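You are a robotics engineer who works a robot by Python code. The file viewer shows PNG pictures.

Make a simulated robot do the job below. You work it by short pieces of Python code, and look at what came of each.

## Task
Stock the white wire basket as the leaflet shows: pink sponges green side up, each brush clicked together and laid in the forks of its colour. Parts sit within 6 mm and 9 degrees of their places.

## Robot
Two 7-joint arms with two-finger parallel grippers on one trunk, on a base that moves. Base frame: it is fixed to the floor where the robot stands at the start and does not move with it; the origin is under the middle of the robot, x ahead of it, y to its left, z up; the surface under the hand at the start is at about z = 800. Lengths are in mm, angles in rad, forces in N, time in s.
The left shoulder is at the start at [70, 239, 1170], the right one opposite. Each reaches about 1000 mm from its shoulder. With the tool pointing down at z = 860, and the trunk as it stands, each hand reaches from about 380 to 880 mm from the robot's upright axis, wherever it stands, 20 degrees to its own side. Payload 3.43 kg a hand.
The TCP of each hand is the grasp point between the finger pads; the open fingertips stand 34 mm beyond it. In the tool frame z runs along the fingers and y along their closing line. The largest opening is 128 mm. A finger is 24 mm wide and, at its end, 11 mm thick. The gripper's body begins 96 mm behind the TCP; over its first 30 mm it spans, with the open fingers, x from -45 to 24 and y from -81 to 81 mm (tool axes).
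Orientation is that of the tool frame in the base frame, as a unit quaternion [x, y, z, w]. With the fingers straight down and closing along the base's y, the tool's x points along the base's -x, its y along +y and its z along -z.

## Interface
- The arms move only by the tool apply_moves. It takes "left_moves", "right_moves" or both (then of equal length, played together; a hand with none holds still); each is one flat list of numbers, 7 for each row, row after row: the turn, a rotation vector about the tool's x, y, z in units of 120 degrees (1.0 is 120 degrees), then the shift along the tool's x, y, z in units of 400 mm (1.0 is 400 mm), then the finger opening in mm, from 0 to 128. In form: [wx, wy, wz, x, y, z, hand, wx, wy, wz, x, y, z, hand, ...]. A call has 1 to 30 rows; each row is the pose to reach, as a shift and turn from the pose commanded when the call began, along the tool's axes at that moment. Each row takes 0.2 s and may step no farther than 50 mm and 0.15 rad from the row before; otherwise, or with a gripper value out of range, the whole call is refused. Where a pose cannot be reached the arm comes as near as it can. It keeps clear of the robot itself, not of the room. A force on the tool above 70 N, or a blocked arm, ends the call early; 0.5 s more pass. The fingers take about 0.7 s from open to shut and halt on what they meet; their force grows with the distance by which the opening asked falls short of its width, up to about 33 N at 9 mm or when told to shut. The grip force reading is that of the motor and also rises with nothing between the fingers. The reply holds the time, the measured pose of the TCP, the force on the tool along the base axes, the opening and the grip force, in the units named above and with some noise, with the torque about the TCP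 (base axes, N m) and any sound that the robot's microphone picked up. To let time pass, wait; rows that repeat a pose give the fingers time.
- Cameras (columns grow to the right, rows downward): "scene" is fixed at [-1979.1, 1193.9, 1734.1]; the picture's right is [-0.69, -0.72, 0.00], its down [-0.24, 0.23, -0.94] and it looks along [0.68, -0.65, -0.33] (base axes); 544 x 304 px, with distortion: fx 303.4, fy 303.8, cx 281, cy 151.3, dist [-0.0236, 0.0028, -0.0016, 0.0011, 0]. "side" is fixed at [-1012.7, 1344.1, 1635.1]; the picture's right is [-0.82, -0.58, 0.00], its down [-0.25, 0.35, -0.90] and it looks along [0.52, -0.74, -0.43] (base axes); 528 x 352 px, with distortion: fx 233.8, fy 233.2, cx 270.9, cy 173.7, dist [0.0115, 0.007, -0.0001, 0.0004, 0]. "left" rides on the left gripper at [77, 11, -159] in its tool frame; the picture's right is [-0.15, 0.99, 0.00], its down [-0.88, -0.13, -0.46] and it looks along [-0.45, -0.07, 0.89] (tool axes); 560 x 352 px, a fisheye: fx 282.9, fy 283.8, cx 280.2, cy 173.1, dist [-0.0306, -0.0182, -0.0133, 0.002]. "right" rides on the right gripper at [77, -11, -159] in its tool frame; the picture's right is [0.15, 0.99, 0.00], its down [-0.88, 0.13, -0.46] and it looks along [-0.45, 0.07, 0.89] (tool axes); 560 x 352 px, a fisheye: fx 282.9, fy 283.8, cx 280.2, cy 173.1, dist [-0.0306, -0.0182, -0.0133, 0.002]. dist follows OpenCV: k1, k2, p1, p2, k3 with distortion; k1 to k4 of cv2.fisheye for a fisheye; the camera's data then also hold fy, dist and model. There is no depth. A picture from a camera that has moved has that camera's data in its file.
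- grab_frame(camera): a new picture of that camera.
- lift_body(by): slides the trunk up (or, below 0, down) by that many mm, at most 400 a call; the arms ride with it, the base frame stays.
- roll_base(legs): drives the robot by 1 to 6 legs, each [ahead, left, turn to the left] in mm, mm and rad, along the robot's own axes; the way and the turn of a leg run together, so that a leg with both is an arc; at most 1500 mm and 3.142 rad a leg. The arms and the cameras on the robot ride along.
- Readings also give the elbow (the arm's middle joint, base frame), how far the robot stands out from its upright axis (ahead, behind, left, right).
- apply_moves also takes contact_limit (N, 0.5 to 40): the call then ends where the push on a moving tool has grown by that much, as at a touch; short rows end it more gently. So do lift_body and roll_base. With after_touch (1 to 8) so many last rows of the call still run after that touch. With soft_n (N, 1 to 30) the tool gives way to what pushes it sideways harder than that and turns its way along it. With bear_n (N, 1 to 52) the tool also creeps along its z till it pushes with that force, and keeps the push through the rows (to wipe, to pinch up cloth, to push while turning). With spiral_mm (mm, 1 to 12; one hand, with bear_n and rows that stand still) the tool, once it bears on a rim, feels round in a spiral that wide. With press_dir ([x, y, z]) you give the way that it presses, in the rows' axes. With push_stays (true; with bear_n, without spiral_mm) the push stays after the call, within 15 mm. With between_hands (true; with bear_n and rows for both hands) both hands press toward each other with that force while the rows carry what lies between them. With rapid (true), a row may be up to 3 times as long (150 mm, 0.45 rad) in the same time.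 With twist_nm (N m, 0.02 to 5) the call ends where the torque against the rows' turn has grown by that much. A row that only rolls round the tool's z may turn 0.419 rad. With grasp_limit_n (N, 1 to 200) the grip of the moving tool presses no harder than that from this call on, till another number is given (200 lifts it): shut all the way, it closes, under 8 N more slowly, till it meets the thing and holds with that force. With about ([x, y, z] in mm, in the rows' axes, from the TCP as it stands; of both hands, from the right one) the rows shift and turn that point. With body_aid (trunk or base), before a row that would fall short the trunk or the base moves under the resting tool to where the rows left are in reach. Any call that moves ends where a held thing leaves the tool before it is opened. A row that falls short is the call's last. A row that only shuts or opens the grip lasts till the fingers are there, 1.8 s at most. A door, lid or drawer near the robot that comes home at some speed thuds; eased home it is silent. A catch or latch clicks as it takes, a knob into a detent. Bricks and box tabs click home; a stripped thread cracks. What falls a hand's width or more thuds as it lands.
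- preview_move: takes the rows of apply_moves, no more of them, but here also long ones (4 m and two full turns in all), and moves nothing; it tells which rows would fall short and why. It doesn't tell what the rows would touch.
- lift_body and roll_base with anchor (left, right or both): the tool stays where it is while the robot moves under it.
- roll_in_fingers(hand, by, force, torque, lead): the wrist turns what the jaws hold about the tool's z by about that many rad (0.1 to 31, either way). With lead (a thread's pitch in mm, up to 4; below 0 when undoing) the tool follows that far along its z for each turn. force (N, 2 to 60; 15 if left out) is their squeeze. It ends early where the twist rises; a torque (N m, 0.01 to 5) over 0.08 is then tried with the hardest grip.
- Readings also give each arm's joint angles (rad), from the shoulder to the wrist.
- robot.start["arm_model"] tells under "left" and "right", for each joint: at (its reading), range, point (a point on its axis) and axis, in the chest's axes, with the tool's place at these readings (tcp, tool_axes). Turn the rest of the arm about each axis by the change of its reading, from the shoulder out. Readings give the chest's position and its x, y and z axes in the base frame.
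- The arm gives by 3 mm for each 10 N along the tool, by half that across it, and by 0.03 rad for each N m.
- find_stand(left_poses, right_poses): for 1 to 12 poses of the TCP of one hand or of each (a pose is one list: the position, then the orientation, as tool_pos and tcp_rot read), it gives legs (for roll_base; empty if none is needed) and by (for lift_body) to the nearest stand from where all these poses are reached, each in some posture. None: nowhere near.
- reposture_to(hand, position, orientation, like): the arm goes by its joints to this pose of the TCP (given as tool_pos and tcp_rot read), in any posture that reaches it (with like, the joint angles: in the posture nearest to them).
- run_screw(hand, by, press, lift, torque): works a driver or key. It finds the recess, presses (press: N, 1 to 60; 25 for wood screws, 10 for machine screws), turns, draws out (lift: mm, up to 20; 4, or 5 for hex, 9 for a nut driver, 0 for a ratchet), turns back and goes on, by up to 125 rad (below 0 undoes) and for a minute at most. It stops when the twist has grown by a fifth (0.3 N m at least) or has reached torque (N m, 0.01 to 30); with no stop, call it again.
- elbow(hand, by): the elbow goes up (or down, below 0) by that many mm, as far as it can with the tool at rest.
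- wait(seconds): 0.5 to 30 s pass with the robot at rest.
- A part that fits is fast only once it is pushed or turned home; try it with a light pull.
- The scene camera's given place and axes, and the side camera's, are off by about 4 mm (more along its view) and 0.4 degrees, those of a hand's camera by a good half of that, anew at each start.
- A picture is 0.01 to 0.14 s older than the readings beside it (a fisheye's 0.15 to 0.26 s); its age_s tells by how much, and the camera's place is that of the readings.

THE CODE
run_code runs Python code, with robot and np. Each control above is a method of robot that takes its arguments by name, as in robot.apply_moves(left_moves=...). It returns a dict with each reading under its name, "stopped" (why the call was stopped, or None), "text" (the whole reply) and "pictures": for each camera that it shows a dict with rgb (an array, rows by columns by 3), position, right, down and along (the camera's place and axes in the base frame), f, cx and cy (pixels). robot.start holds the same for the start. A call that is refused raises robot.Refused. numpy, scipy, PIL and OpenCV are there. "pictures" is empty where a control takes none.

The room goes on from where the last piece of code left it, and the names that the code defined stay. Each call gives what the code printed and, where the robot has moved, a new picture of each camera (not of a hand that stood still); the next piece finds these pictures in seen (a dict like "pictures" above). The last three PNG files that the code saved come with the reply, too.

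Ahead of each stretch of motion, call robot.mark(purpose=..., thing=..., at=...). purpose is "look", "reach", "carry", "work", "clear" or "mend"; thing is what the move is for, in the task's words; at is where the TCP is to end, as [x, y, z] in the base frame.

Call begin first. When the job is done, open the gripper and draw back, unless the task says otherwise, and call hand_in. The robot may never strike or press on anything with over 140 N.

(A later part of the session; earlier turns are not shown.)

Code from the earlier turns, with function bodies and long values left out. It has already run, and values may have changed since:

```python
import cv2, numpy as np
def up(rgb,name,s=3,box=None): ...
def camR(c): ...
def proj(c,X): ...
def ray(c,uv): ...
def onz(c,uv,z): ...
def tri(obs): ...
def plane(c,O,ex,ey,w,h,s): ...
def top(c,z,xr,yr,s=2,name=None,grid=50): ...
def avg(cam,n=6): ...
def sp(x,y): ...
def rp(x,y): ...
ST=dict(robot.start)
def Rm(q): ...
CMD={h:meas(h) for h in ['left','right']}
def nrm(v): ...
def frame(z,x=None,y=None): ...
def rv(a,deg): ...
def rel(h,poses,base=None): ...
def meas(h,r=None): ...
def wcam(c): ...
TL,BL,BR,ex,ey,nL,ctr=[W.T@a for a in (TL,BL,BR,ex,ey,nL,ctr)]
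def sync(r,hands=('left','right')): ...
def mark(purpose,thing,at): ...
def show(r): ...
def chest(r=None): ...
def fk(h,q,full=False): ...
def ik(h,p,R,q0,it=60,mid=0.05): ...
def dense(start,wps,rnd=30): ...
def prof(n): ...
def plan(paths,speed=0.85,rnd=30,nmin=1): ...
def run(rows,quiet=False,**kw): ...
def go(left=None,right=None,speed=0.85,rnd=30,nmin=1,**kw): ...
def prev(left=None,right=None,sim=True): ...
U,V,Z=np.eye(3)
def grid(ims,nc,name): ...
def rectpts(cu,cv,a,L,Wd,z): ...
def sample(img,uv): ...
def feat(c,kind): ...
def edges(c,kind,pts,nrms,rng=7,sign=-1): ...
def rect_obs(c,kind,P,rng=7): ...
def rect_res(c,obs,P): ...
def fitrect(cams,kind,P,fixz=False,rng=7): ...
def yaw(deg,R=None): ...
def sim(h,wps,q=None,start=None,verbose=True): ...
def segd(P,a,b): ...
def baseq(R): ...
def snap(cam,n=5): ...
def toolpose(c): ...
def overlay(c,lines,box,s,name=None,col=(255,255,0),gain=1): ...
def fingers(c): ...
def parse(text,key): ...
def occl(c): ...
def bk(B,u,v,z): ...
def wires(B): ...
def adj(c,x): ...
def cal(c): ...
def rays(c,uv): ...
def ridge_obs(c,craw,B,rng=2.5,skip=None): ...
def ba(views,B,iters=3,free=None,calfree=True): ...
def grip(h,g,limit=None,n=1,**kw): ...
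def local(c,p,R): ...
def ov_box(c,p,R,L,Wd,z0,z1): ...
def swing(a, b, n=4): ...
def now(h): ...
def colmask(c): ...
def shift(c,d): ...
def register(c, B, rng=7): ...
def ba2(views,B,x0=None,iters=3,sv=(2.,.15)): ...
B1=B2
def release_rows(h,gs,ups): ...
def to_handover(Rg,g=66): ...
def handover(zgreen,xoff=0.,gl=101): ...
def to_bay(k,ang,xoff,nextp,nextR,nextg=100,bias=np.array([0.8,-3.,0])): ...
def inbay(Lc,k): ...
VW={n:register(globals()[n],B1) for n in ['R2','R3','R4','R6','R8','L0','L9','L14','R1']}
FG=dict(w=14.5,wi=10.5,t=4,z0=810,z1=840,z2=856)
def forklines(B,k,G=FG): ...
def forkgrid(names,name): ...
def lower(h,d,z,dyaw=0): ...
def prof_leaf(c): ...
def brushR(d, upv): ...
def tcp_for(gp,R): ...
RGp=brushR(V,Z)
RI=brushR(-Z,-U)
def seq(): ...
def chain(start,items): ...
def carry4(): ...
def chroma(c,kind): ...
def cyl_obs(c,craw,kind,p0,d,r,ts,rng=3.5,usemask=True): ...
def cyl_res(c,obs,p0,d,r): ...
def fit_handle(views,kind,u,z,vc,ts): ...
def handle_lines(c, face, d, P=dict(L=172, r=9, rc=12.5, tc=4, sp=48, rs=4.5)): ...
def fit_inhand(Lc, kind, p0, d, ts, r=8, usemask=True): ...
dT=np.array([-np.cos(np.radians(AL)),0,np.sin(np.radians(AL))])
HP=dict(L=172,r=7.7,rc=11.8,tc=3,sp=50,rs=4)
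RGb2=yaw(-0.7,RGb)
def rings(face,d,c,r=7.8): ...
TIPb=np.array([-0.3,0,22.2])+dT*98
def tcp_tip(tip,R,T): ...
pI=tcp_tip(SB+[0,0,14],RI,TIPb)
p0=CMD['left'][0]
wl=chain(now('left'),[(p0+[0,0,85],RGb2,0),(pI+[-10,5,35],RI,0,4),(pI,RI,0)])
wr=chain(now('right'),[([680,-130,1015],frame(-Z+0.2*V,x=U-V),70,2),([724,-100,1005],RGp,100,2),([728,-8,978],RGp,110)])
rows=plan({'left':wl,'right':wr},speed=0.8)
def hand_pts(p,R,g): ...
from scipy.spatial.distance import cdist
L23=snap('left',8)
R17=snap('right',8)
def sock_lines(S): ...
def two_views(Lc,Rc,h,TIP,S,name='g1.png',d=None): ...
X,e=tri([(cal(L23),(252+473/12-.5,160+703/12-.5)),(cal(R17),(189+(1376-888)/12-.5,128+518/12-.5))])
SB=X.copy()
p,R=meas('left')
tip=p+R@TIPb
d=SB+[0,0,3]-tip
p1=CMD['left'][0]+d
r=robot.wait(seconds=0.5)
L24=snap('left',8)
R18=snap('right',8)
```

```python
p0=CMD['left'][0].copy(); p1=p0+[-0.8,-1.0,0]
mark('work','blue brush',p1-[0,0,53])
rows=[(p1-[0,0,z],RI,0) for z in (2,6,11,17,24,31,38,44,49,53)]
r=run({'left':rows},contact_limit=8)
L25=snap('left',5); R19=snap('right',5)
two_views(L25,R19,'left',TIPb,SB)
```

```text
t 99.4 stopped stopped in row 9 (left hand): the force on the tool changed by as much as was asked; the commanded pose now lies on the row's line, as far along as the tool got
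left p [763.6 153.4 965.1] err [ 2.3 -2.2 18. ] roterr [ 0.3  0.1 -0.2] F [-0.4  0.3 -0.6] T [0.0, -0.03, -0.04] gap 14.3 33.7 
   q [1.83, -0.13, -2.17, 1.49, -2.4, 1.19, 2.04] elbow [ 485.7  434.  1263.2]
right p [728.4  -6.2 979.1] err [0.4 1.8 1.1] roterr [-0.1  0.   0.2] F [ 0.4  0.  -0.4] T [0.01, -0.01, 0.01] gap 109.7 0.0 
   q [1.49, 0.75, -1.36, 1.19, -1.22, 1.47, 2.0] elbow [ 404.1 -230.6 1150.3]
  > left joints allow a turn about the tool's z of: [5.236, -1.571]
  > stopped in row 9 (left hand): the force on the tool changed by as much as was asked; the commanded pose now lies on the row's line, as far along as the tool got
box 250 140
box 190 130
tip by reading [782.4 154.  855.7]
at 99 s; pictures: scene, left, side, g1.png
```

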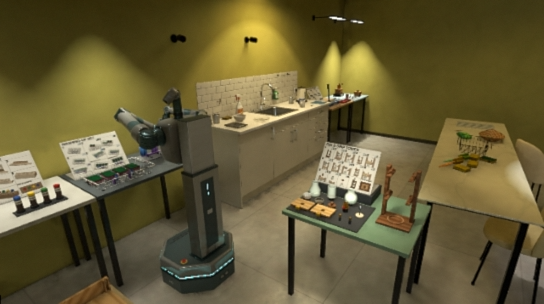

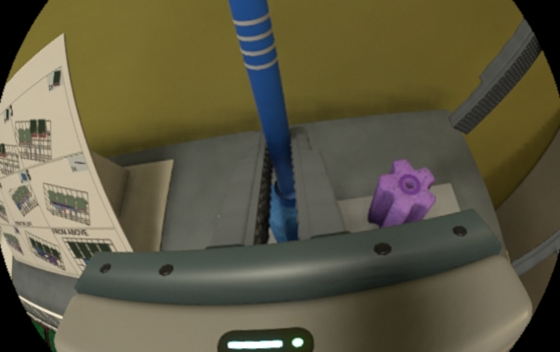

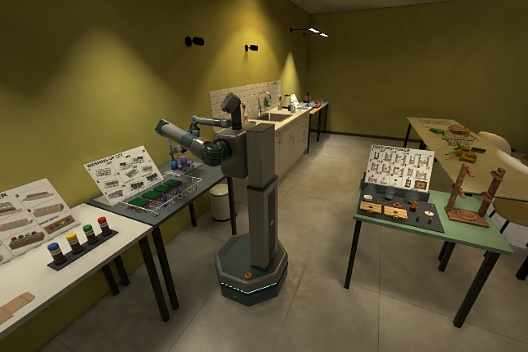

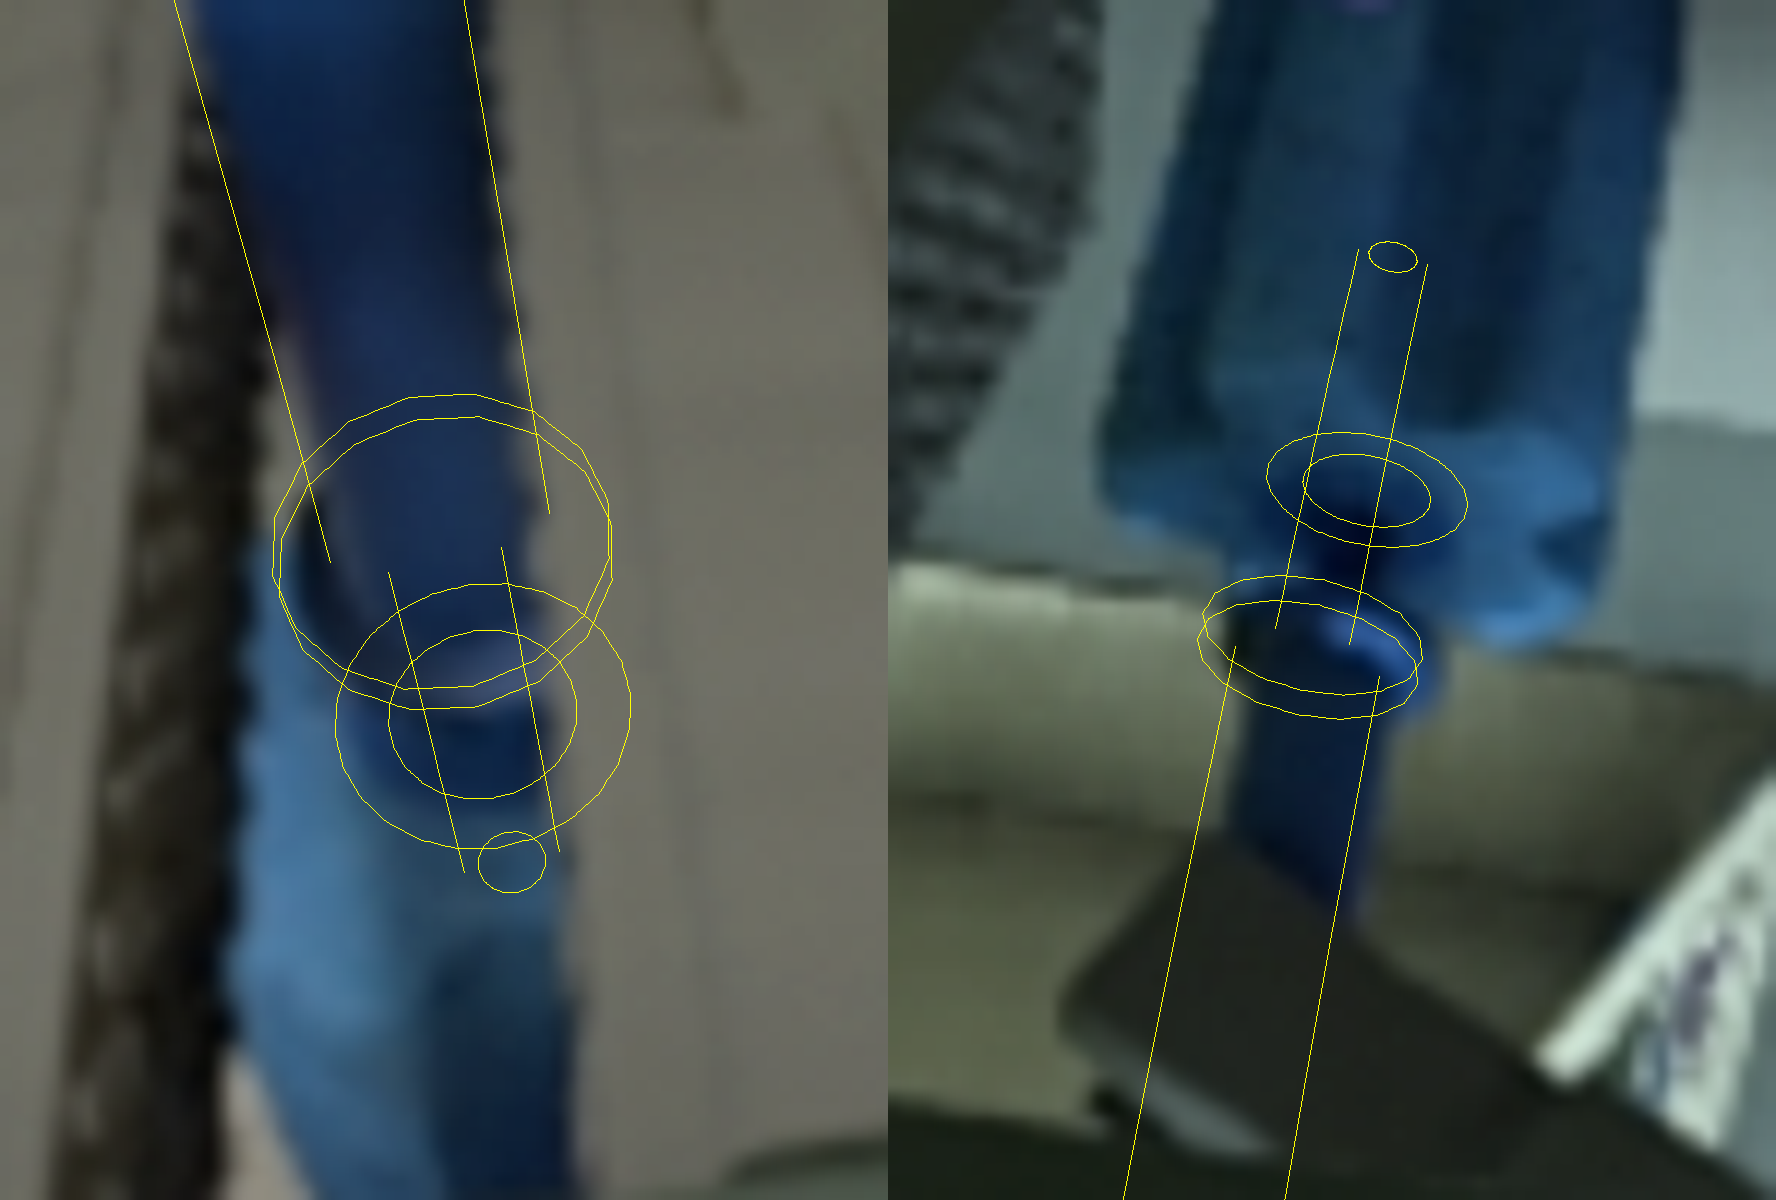

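```python
CMD['left']=(np.r_[p1[:2],965.3],RI); p2=CMD['left'][0].copy()
mark('work','blue brush',p2-[0,0,19])
rows=[(p2-[0,0,z],RI,0) for z in (3,7,11,14,17,19,21,23,25,27)]
r=run({'left':rows},contact_limit=35)
L26=snap('left',5); R20=snap('right',5)
two_views(L26,R20,'left',TIPb,SB)
```

```text
t 101.8 stopped None
left p [761.6 153.6 946.5] err [ 0.3 -2.   8.2] roterr [-0.  -0.2 -0.1] F [-1.4  0.7 14.4] T [0.09, 0.0, -0.02] gap 14.3 33.2 
   q [1.79, -0.13, -2.18, 1.48, -2.44, 1.2, 2.06] elbow [ 485.2  435.2 1245.6]
right p [725.7  -6.1 979.5] err [-2.3  1.9  1.5] roterr [-0.2 -0.   0.1] F [0.1 0.2 0.4] T [-0.03, -0.0, -0.01] gap 109.7 0.0 
   q [1.48, 0.75, -1.36, 1.19, -1.22, 1.47, 2.0] elbow [ 404.1 -230.6 1150.3]
  > left joints allow a turn about the tool's z of: [5.236, -1.396]
  > heard: snap
box 248 126
box 190 130
tip by reading [781.1 153.6 837.2]
at 102 s; pictures: scene, left, side, g1.png
```

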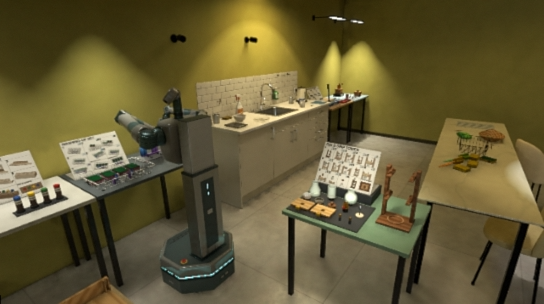

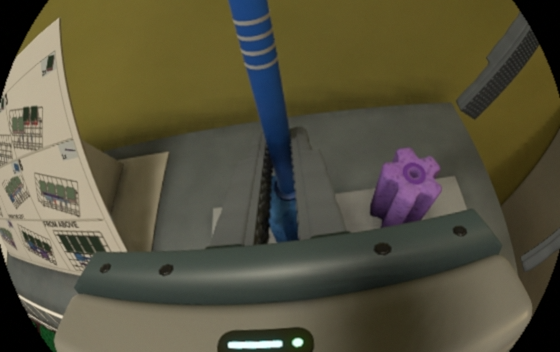

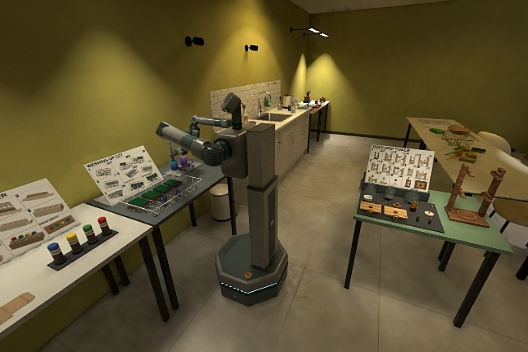

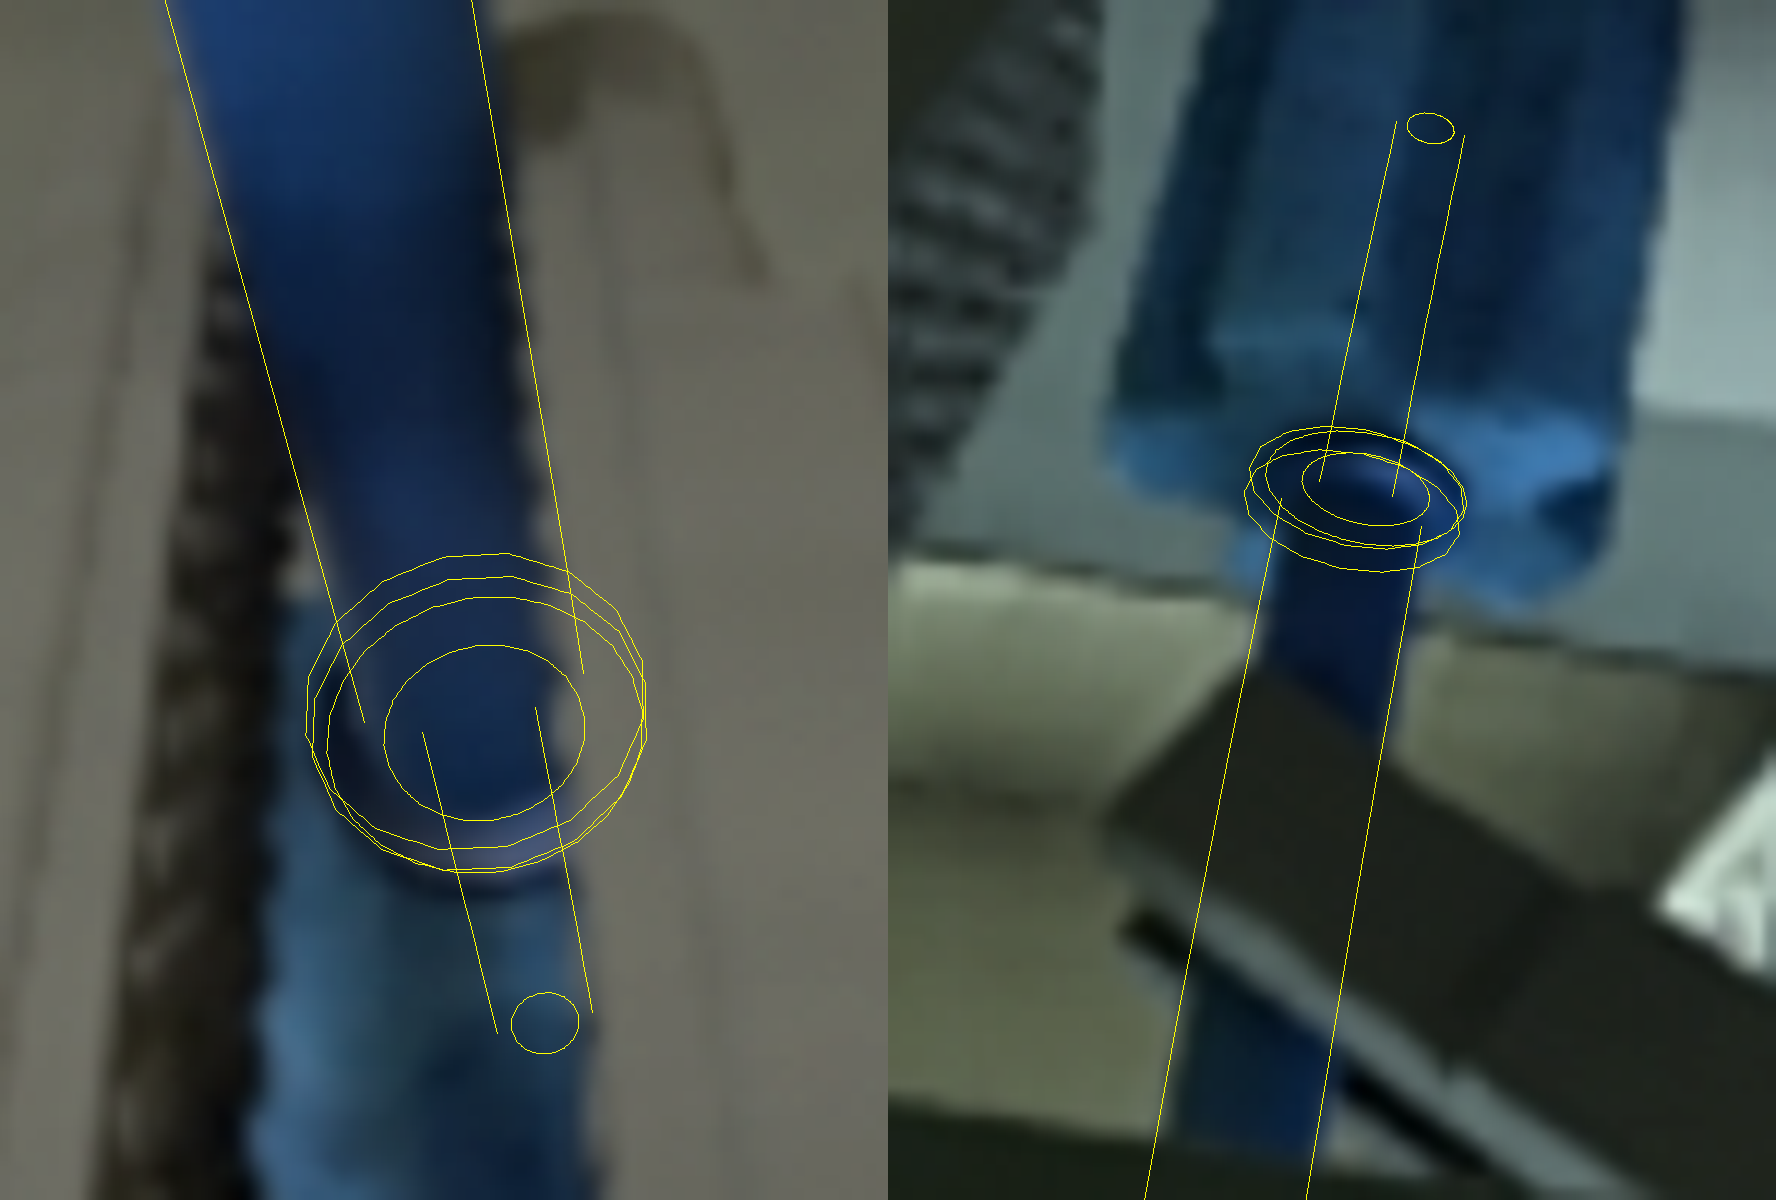

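```python
for n in ['R14','R15','L17','L18','L15']: VW[n]=register(globals()[n],B1)
FK={'b1':[-36,34.5],'b2':[-36,-85],'p1':[-87,84.5],'p2':[-87,-34.5]}
FG.update(w=13.5,wi=10.5,t=4,z0=808,z1=837,z2=853)
def forkgrid(pairs,name):
    ims=[]
    for n,k in pairs:
        c=VW[n]; uv=proj(c,bk(B1,*FK[k],834)); x,y=int(uv[0]),int(uv[1]); ims.append(overlay(c,forklines(B1,k),(x-32,y-22,x+32,y+22),9,gain=1.4))
    grid(ims,3,name)
forkgrid([('R14','b2'),('R14','b1'),('R15','p1'),('L17','b2'),('L17','p2'),('L14','b1'),('L15','p1'),('R3','b2'),('R4','p2'),('R15','b2'),('R2','b2'),('L18','p2')],'g3.png')
```

```text
n 131 coarse (np.float64(1.0), np.float64(0.0)) shift [ 0.2  1.  -0.1] rot [-0.02, -0.14, 0.05] med 0.2
n 166 coarse (np.float64(-1.0), np.float64(-1.0)) shift [-0.9 -0.2 -2.6] rot [0.1, -0.02, 0.06] med 0.23
n 115 coarse (np.float64(0.0), np.float64(2.0)) shift [0.3 2.5 0.2] rot [0.05, -0.01, -0.07] med 0.22
n 127 coarse (np.float64(0.0), np.float64(3.0)) shift [-0.7  3.4 -2.5] rot [-0.03, -0.09, -0.08] med 0.24
n 131 coarse (np.float64(-1.0), np.float64(3.0)) shift [-0.8  2.7 -0.8] rot [-0.1, -0.05, -0.1] med 0.23
at 102 s; pictures: g3.png
```

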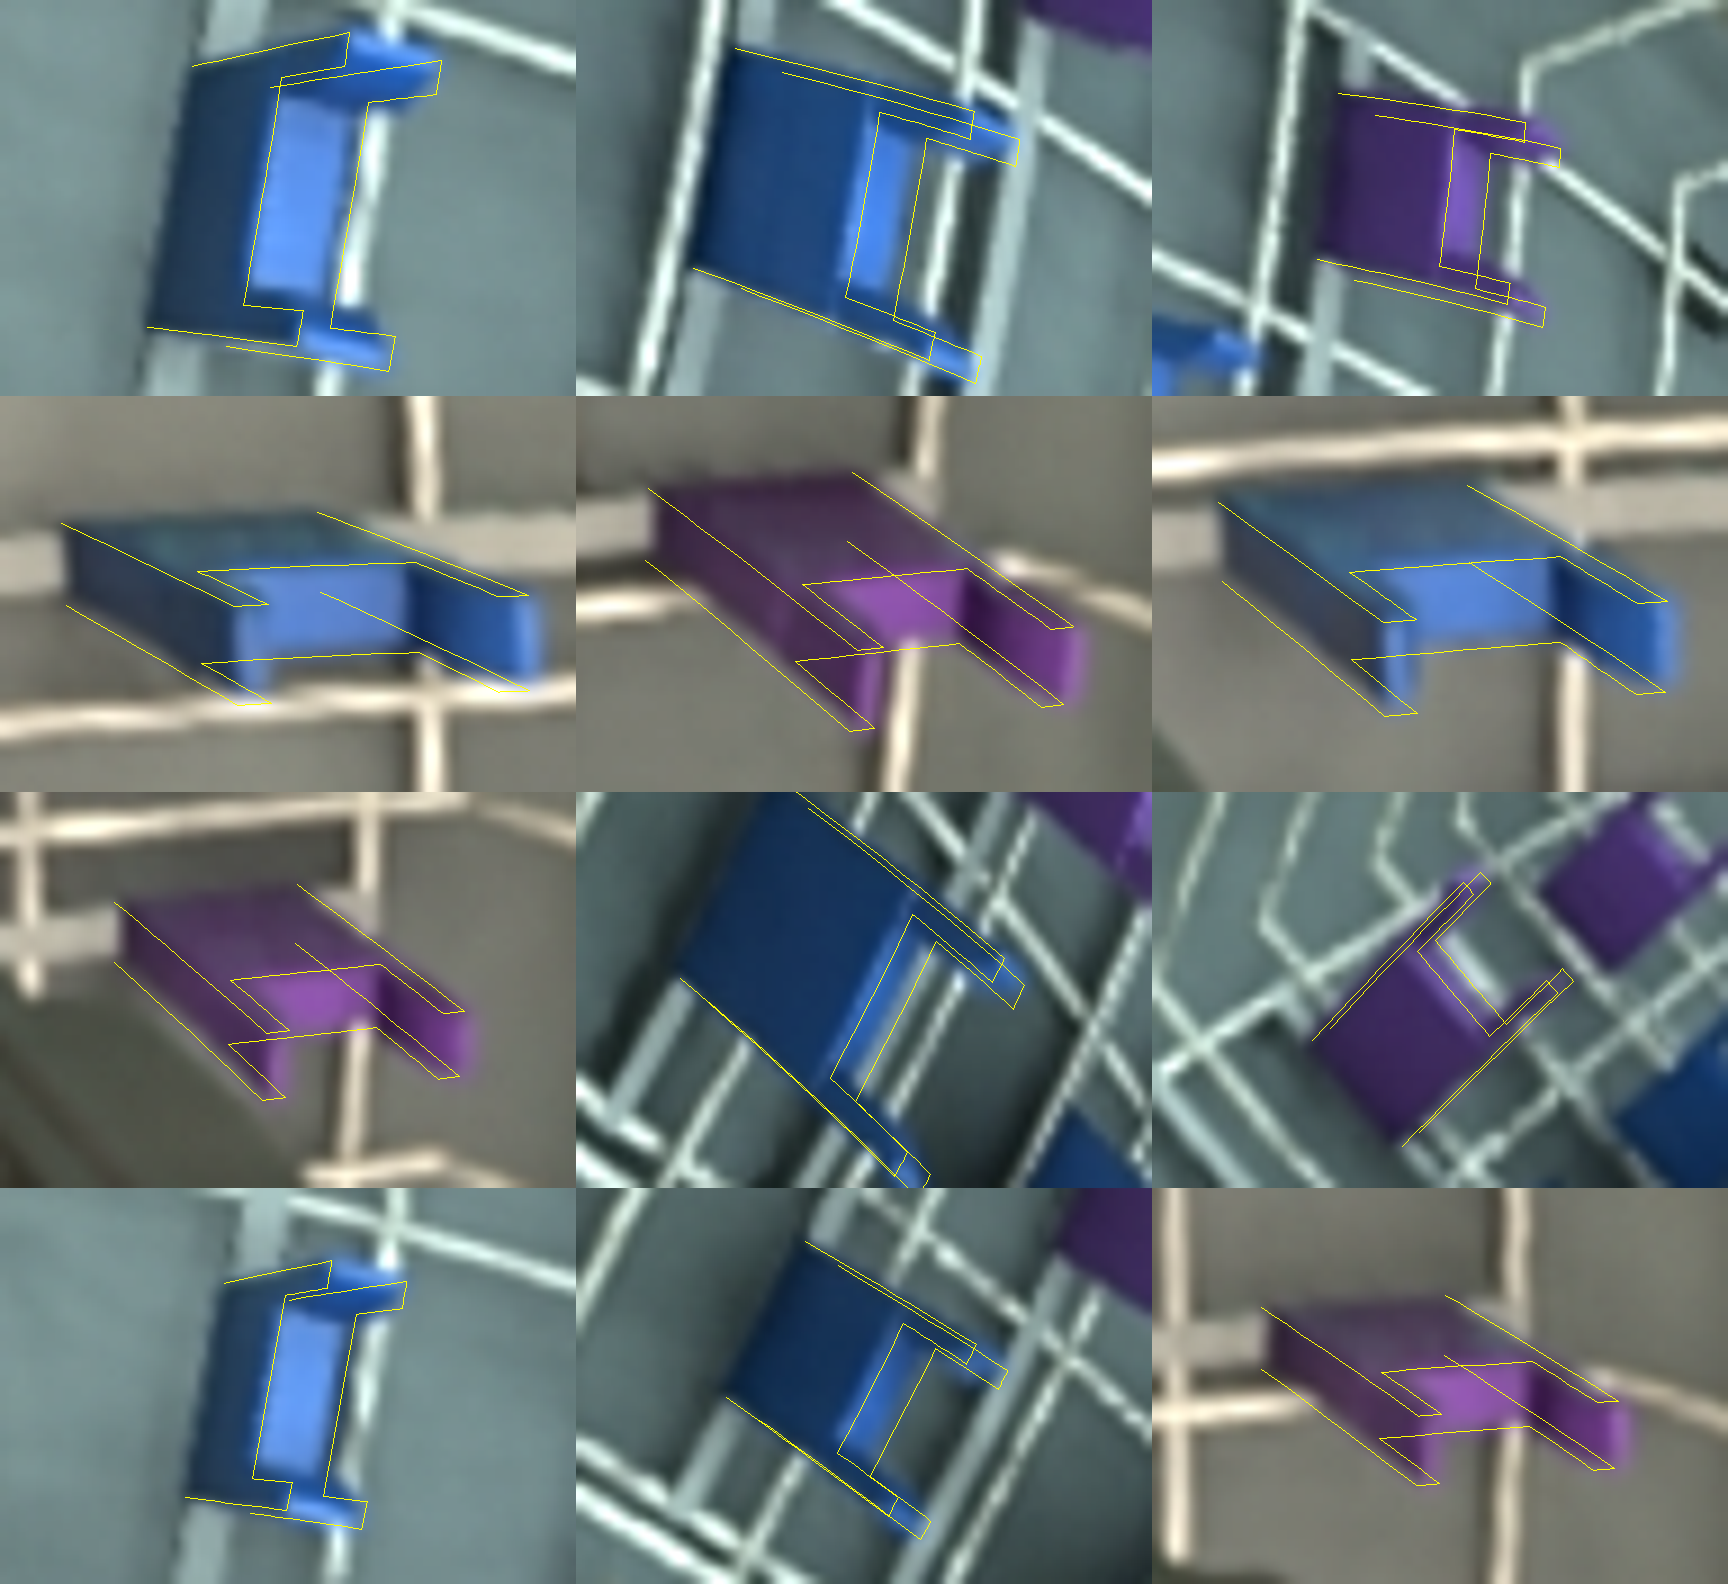

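```python
FK={'b1':[-36.4,34.3],'b2':[-36.4,-85.3],'p1':[-87.4,84.3],'p2':[-87.4,-35]}; FG.update(t=3.5,z1=835.5,wi=10)
def brushR(d,upv,al=30.):
    d=nrm(d); upv=nrm(upv); a=np.radians(al)
    return frame(-upv*np.cos(a)+d*np.sin(a),x=-d*np.cos(a)-upv*np.sin(a))
RF=yaw(0.4,RGp); gF=bk(B1,-36.4,2,843.2); tF=tcp_for(gF,RF)
p0=CMD['left'][0]
wl=chain(now('left'),[(p0+[-3,0,95],RI,0),(tF+[10,-15,130],RF,0,4),(tF+[0,0,85],RF,0),(tF+[0,0,28],RF,0)])
RGp2=brushR(V,Z,26); gp=np.array([723.4,117,827.7]); tp=tcp_for(gp,RGp2); hovp=tp-RGp2[:,2]*85
wr=[(hovp-RGp2[:,2]*50,RGp2,50),(hovp,RGp2,30)]
sim('left',wl); sim('right',wr); prev(left=wl,right=wr,sim=False)
rows=plan({'left':wl,'right':wr},speed=0.75,rnd=40)
G0=np.array([-0.3,0,22.2])
def brush_pts(p,R,G0,d,a=48):
    o=[G0+d*s for s in range(-124,a,15)]; b=np.cross(d,[0,1,0])
    o+=[G0+d*s+28*(np.cos(t)*b+np.sin(t)*np.array([0,1,0])) for s in (a,a+78) for t in np.linspace(0,6.28,9)]
    return p+np.array(o)@R.T
for a,b in zip(rows['left'],rows['right']):
    Bp=brush_pts(*a[:2],G0,dT); A=np.vstack([hand_pts(*a),Bp]); lo=Bp[np.argmin(Bp[:,2])]
    lf=[(q-BL)@nL for q in A if q[1]>310]
    print(int(cdist(A,hand_pts(*b)).min()),lo.round(),'leaf',int(min(lf)) if lf else '-',end=' | ')
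```

```text
left [ 758.2  155.6 1033.3] [1.89, -0.07, -2.06, 1.53, -2.33, 1.23, 1.92] err 0.0 margin 0.31 maxstep 0.07 elbow [ 479.5  454.  1292.3]
left [ 688.2  245.2 1023. ] [1.99, 0.06, -2.06, 1.76, -2.03, 1.34, 1.44] err 0.0 margin 0.37 maxstep 0.12 elbow [ 469.3  507.8 1333.9]
left [ 618.1  334.8 1012.8] [2.04, 0.19, -2.05, 1.93, -1.78, 1.44, 0.94] err 0.0 margin 0.50 maxstep 0.13 elbow [ 457.9  566.  1352.3]
left [ 548.1  424.4 1002.5] [2.05, 0.35, -2.05, 2.06, -1.56, 1.54, 0.44] err 0.0 margin 0.45 maxstep 0.13 elbow [ 444.2  630.3 1351. ]
left [478.1 513.9 992.3] [2.04, 0.52, -2.09, 2.16, -1.39, 1.65, -0.06] err 0.0 margin 0.35 maxstep 0.13 elbow [ 423.1  699.7 1334.4]
left [468.1 528.9 947.3] [1.97, 0.54, -2.13, 2.21, -1.49, 1.62, -0.01] err 0.0 margin 0.31 maxstep 0.10 elbow [ 429.9  710.2 1304.3]
left [468.1 528.9 890.3] [1.84, 0.53, -2.16, 2.19, -1.61, 1.59, 0.03] err 0.0 margin 0.31 maxstep 0.06 elbow [ 445.9  705.9 1258.3]
right [723.4  48.2 968.8] [1.51, 0.68, -1.42, 1.26, -1.27, 1.42, 2.13] err 0.0 margin 0.56 maxstep 0.07 elbow [ 423.5 -208.6 1151.7]
right [723.4  70.1 923.9] [1.45, 0.65, -1.45, 1.27, -1.3, 1.34, 2.14] err 0.0 margin 0.63 maxstep 0.04 elbow [ 428.5 -198.7 1131.2]
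23 rows: every row is in reach
55 [752. 156. 819.] leaf - | 68 [751. 156. 855.] leaf - | 88 [788. 148. 888.] leaf - | 98 [766. 178. 889.] leaf - | 105 [744. 208. 886.] leaf - | 115 [723. 238. 884.] leaf - | 127 [702. 269. 884.] leaf 73 | 142 [681. 298. 885.] leaf 63 | 159 [660. 327. 887.] leaf 82 | 171 [640. 355. 890.] leaf 102 | 174 [621. 382. 895.] leaf 120 | 179 [602. 410. 900.] leaf 138 | 187 [585. 436. 905.] leaf 153 | 197 [568. 461. 911.] leaf 167 | 210 [551. 486. 916.] leaf 182 | 223 [536. 510. 923.] leaf 195 | 238 [522. 534. 929.] leaf 208 | 253 [529. 561. 935.] leaf 220 | 266 [517. 582. 937.] leaf 232 | 280 [505. 602. 940.] leaf 244 | 295 [493. 622. 942.] leaf 255 | 312 [482. 643. 940.] leaf 266 | 327 [471. 660. 913.] leaf 260 | 333 [468. 588. 878.] leaf 245 | 335 [468. 588. 854.] leaf 234 | 336 [468. 588. 843.] leaf 228 |
at 102 s; pictures: scene, side
```

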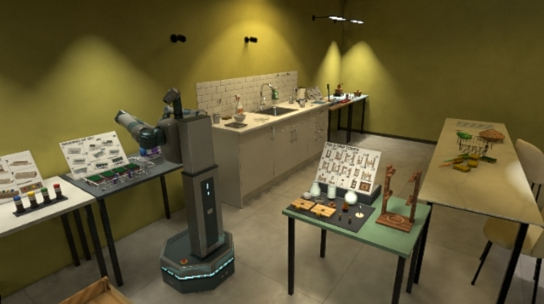

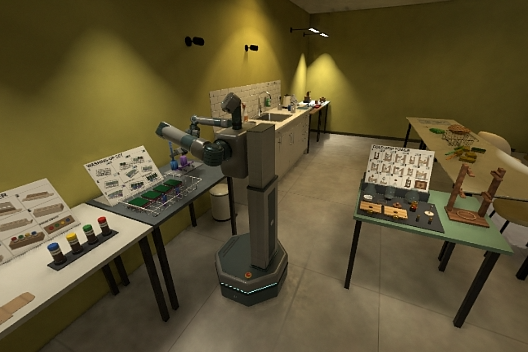

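```python
wl=chain(now('left'),[(p0+[-3,0,135],RI,0),(tF+[10,-15,135],RF,0,4),(tF+[0,0,85],RF,0),(tF+[0,0,26],RF,0)])
rows=plan({'left':wl,'right':wr},speed=0.75,rnd=40)
print([int(brush_pts(*a[:2],G0,dT)[:,2].min()) for a in rows['left']])
mark('carry','blue brush',tF)
r=run(rows,quiet=True)
r=robot.wait(seconds=0.5); ST.update(r); show(r)
L27=snap('left',6); R21=snap('right',6)
c=register(L27,B1); cl=cal(L27)
def true_tool(c,craw):
    p,R=toolpose(craw); c1=cal(craw); M=camR(c)@camR(c1).T
    return c['position']+M@(p-c1['position']),M@R
pT,RT=true_tool(c,L27); print('grip point',pT+RT@G0,'dir',np.round(RT@dT,3).tolist(),'target',gF)
face=pT+RT@(G0+dT*48)
L_=handle_lines(c,face,RT@dT,HP)+sum([forklines(B1,k) for k in FK],[])+wires(B1)
overlay(c,L_,(130,0,430,240),6,'l.png',gain=1.3)
```

```text
[819, 856, 892, 926, 926, 921, 918, 916, 915, 915, 917, 919, 923, 927, 930, 934, 939, 944, 947, 948, 949, 949, 942, 912, 876, 852, 841]
t 109.1 stopped None
left p [468.4 525.9 889.2] err [ 0.3 -3.   0.9] roterr [ 0.4  0.1 -0.2] F [ 0.   0.2 -0.7] T [0.03, 0.0, 0.02] gap 14.3 33.5 
   q [1.89, 0.49, -2.21, 2.19, -1.58, 1.54, 0.05] elbow [ 447.9  695.  1273.1]
right p [721.5  70.9 923.5] err [-1.9  0.8 -0.4] roterr [-0.4  0.1  0.1] F [-0.4  0.6  0.7] T [-0.02, 0.02, -0.02] gap 31.2 0.1 
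   q [1.44, 0.66, -1.41, 1.3, -1.32, 1.36, 2.16] elbow [ 423.3 -200.3 1125.8]
n 108 coarse (np.float64(0.0), np.float64(2.0)) shift [ 0.6  2.5 -0.2] rot [0.05, 0.22, -0.05] med 0.21
grip point [470.4 540.  869.5] dir [-0.007, 1.0, 0.002] target [468.  539.9 843.2]
at 109 s; pictures: scene, right, left, side, l.png
```

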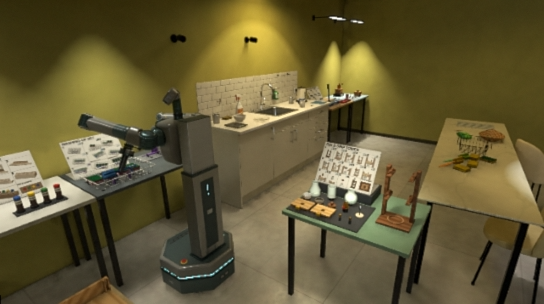

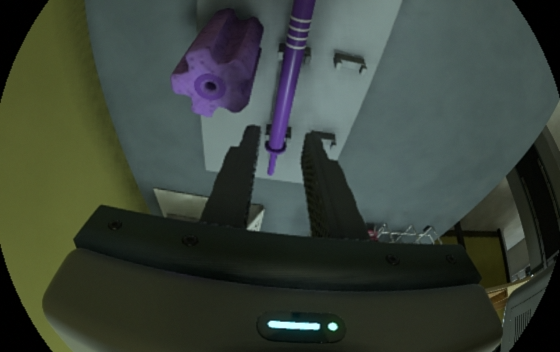

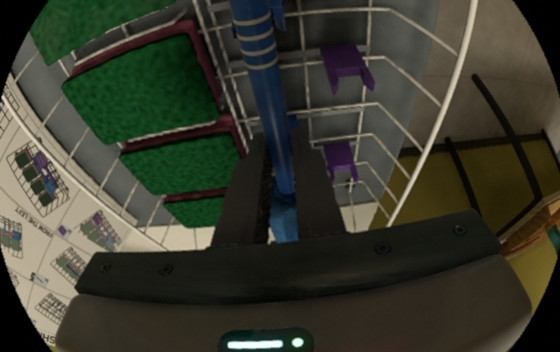

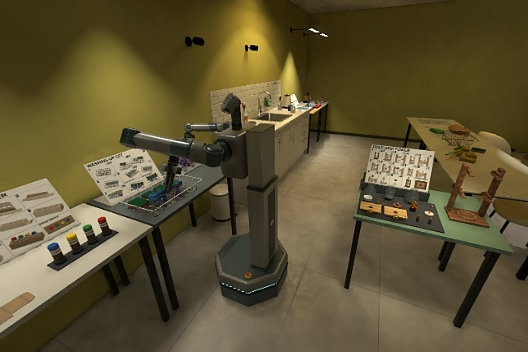

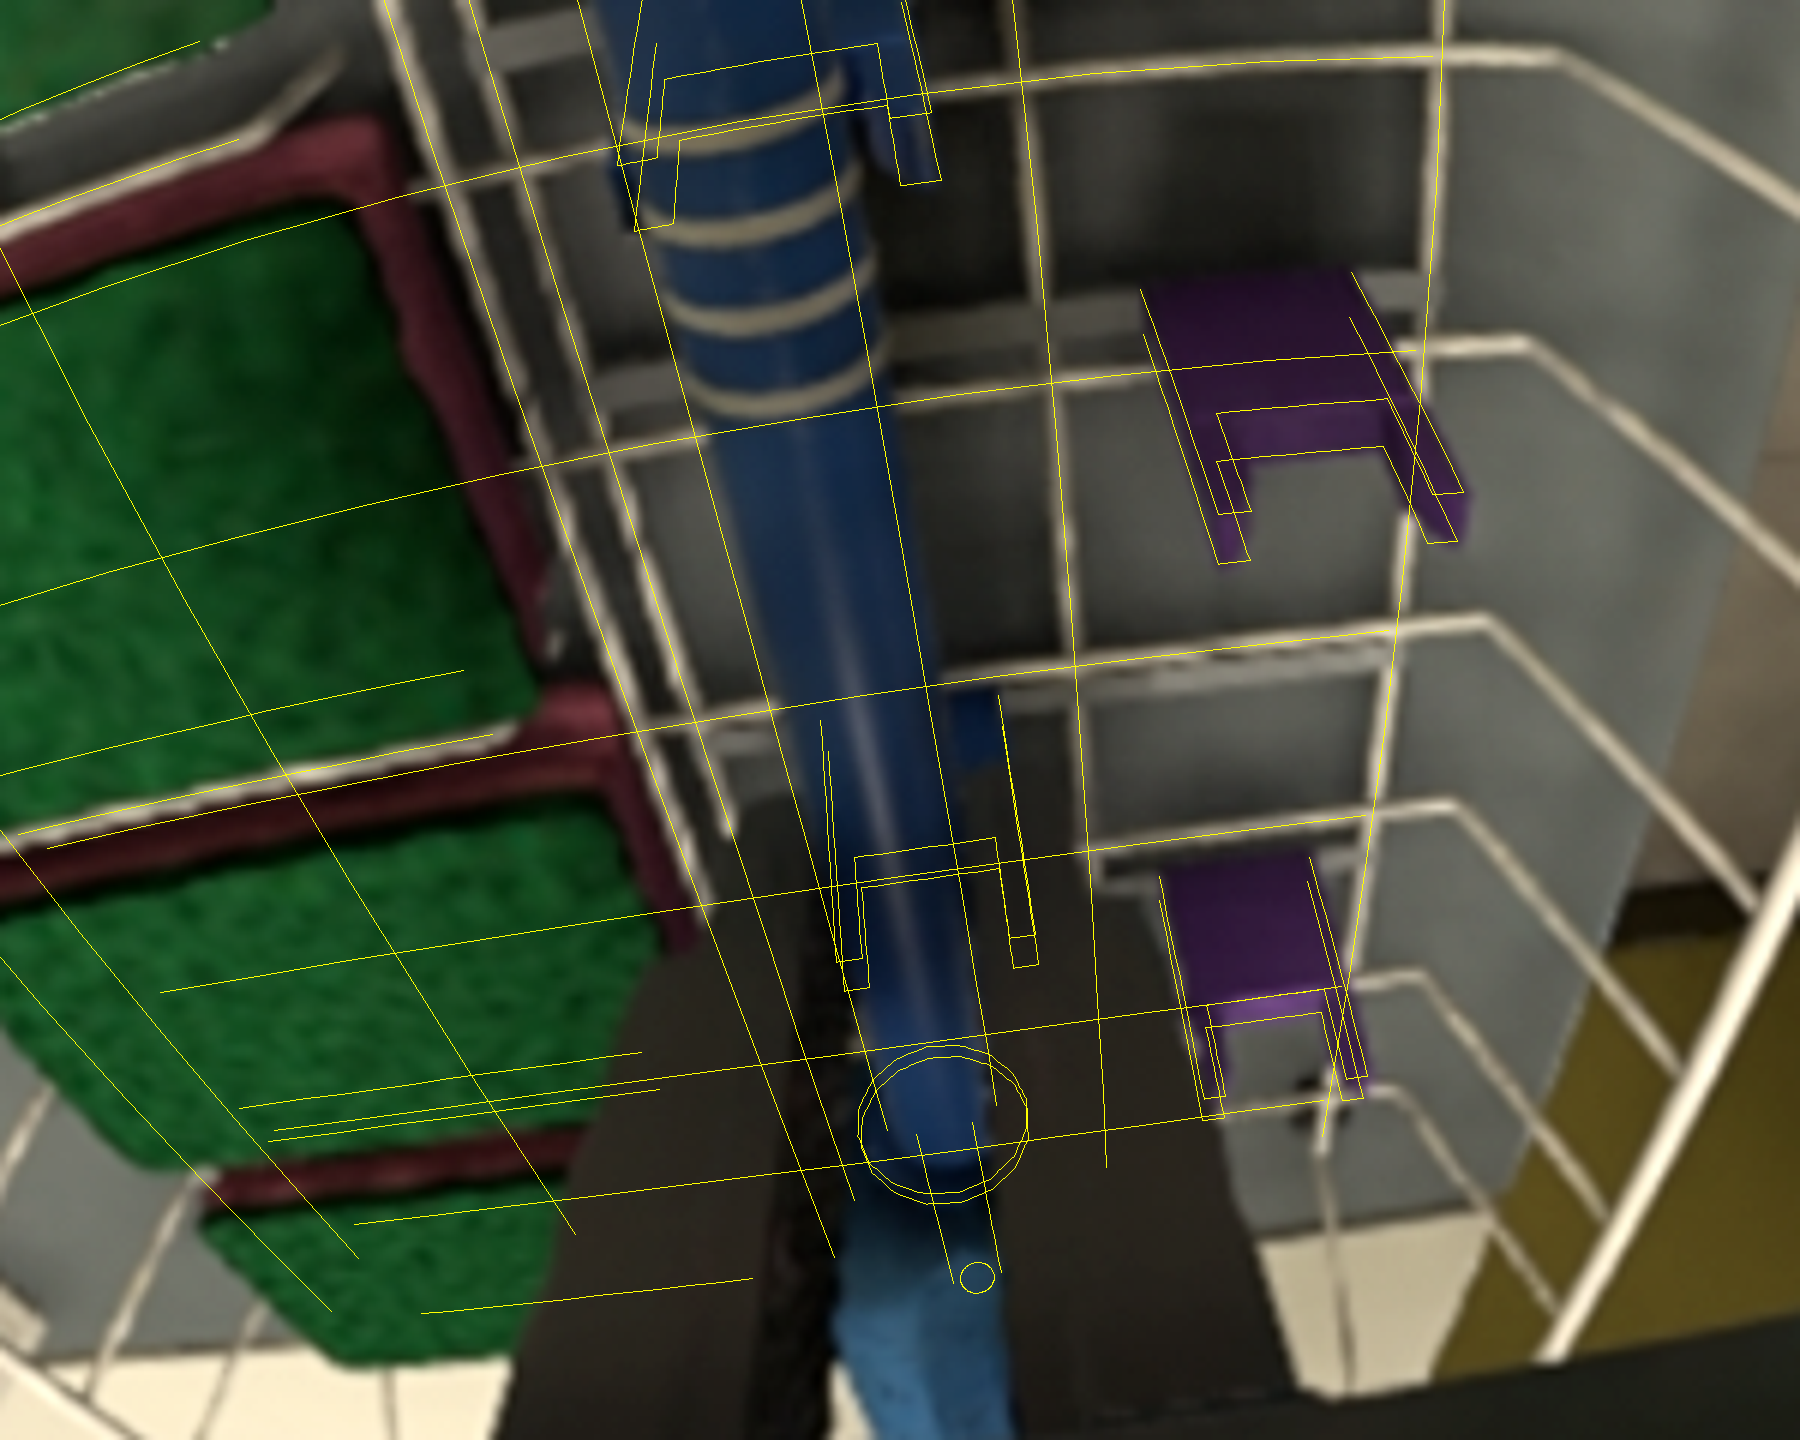

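```python
p0=CMD['left'][0].copy(); p1=p0+[-1.7,-0.2,0]
mark('carry','blue brush',p1-[0,0,26.3])
rows=[(p1-[0,0,z],RF,0) for z in (3,8,13,18,22,25,27,28.5)]
r=run({'left':rows},contact_limit=4)
L28=snap('left',6)
c=register(L28,B1); pT,RT=true_tool(c,L28); print('grip point',pT+RT@G0,'dir',np.round(RT@dT,3).tolist(),'target',gF)
face=pT+RT@(G0+dT*48)
overlay(c,handle_lines(c,face,RT@dT,HP)+sum([forklines(B1,k) for k in FK],[]),(130,0,430,240),6,'l.png',gain=1.6)
```

```text
t 111.0 stopped None
left p [468.6 526.6 863.1] err [ 2.3 -2.2  3.3] roterr [-0.1  0.2 -0.1] F [-0.6  0.6  2.5] T [-0.19, -0.03, 0.02] gap 14.3 33.0 
   q [1.84, 0.48, -2.23, 2.18, -1.64, 1.52, 0.08] elbow [ 455.   690.9 1252.2]
right p [721.5  70.9 923.7] err [-1.9  0.8 -0.2] roterr [-0.4  0.1  0.1] F [0.3 0.8 0. ] T [0.0, 0.02, 0.01] gap 31.2 0.1 
   q [1.44, 0.66, -1.41, 1.3, -1.32, 1.36, 2.16] elbow [ 423.3 -200.3 1125.8]
  > left joints allow a turn about the tool's z of: [2.967, -2.967]
n 88 coarse (np.float64(1.0), np.float64(3.0)) shift [1.  1.9 0.7] rot [-0.31, 0.13, 0.09] med 0.37
grip point [469.1 540.8 843.1] dir [-0.006, 1.0, 0.003] target [468.  539.9 843.2]
at 111 s; pictures: scene, left, side, l.png
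```

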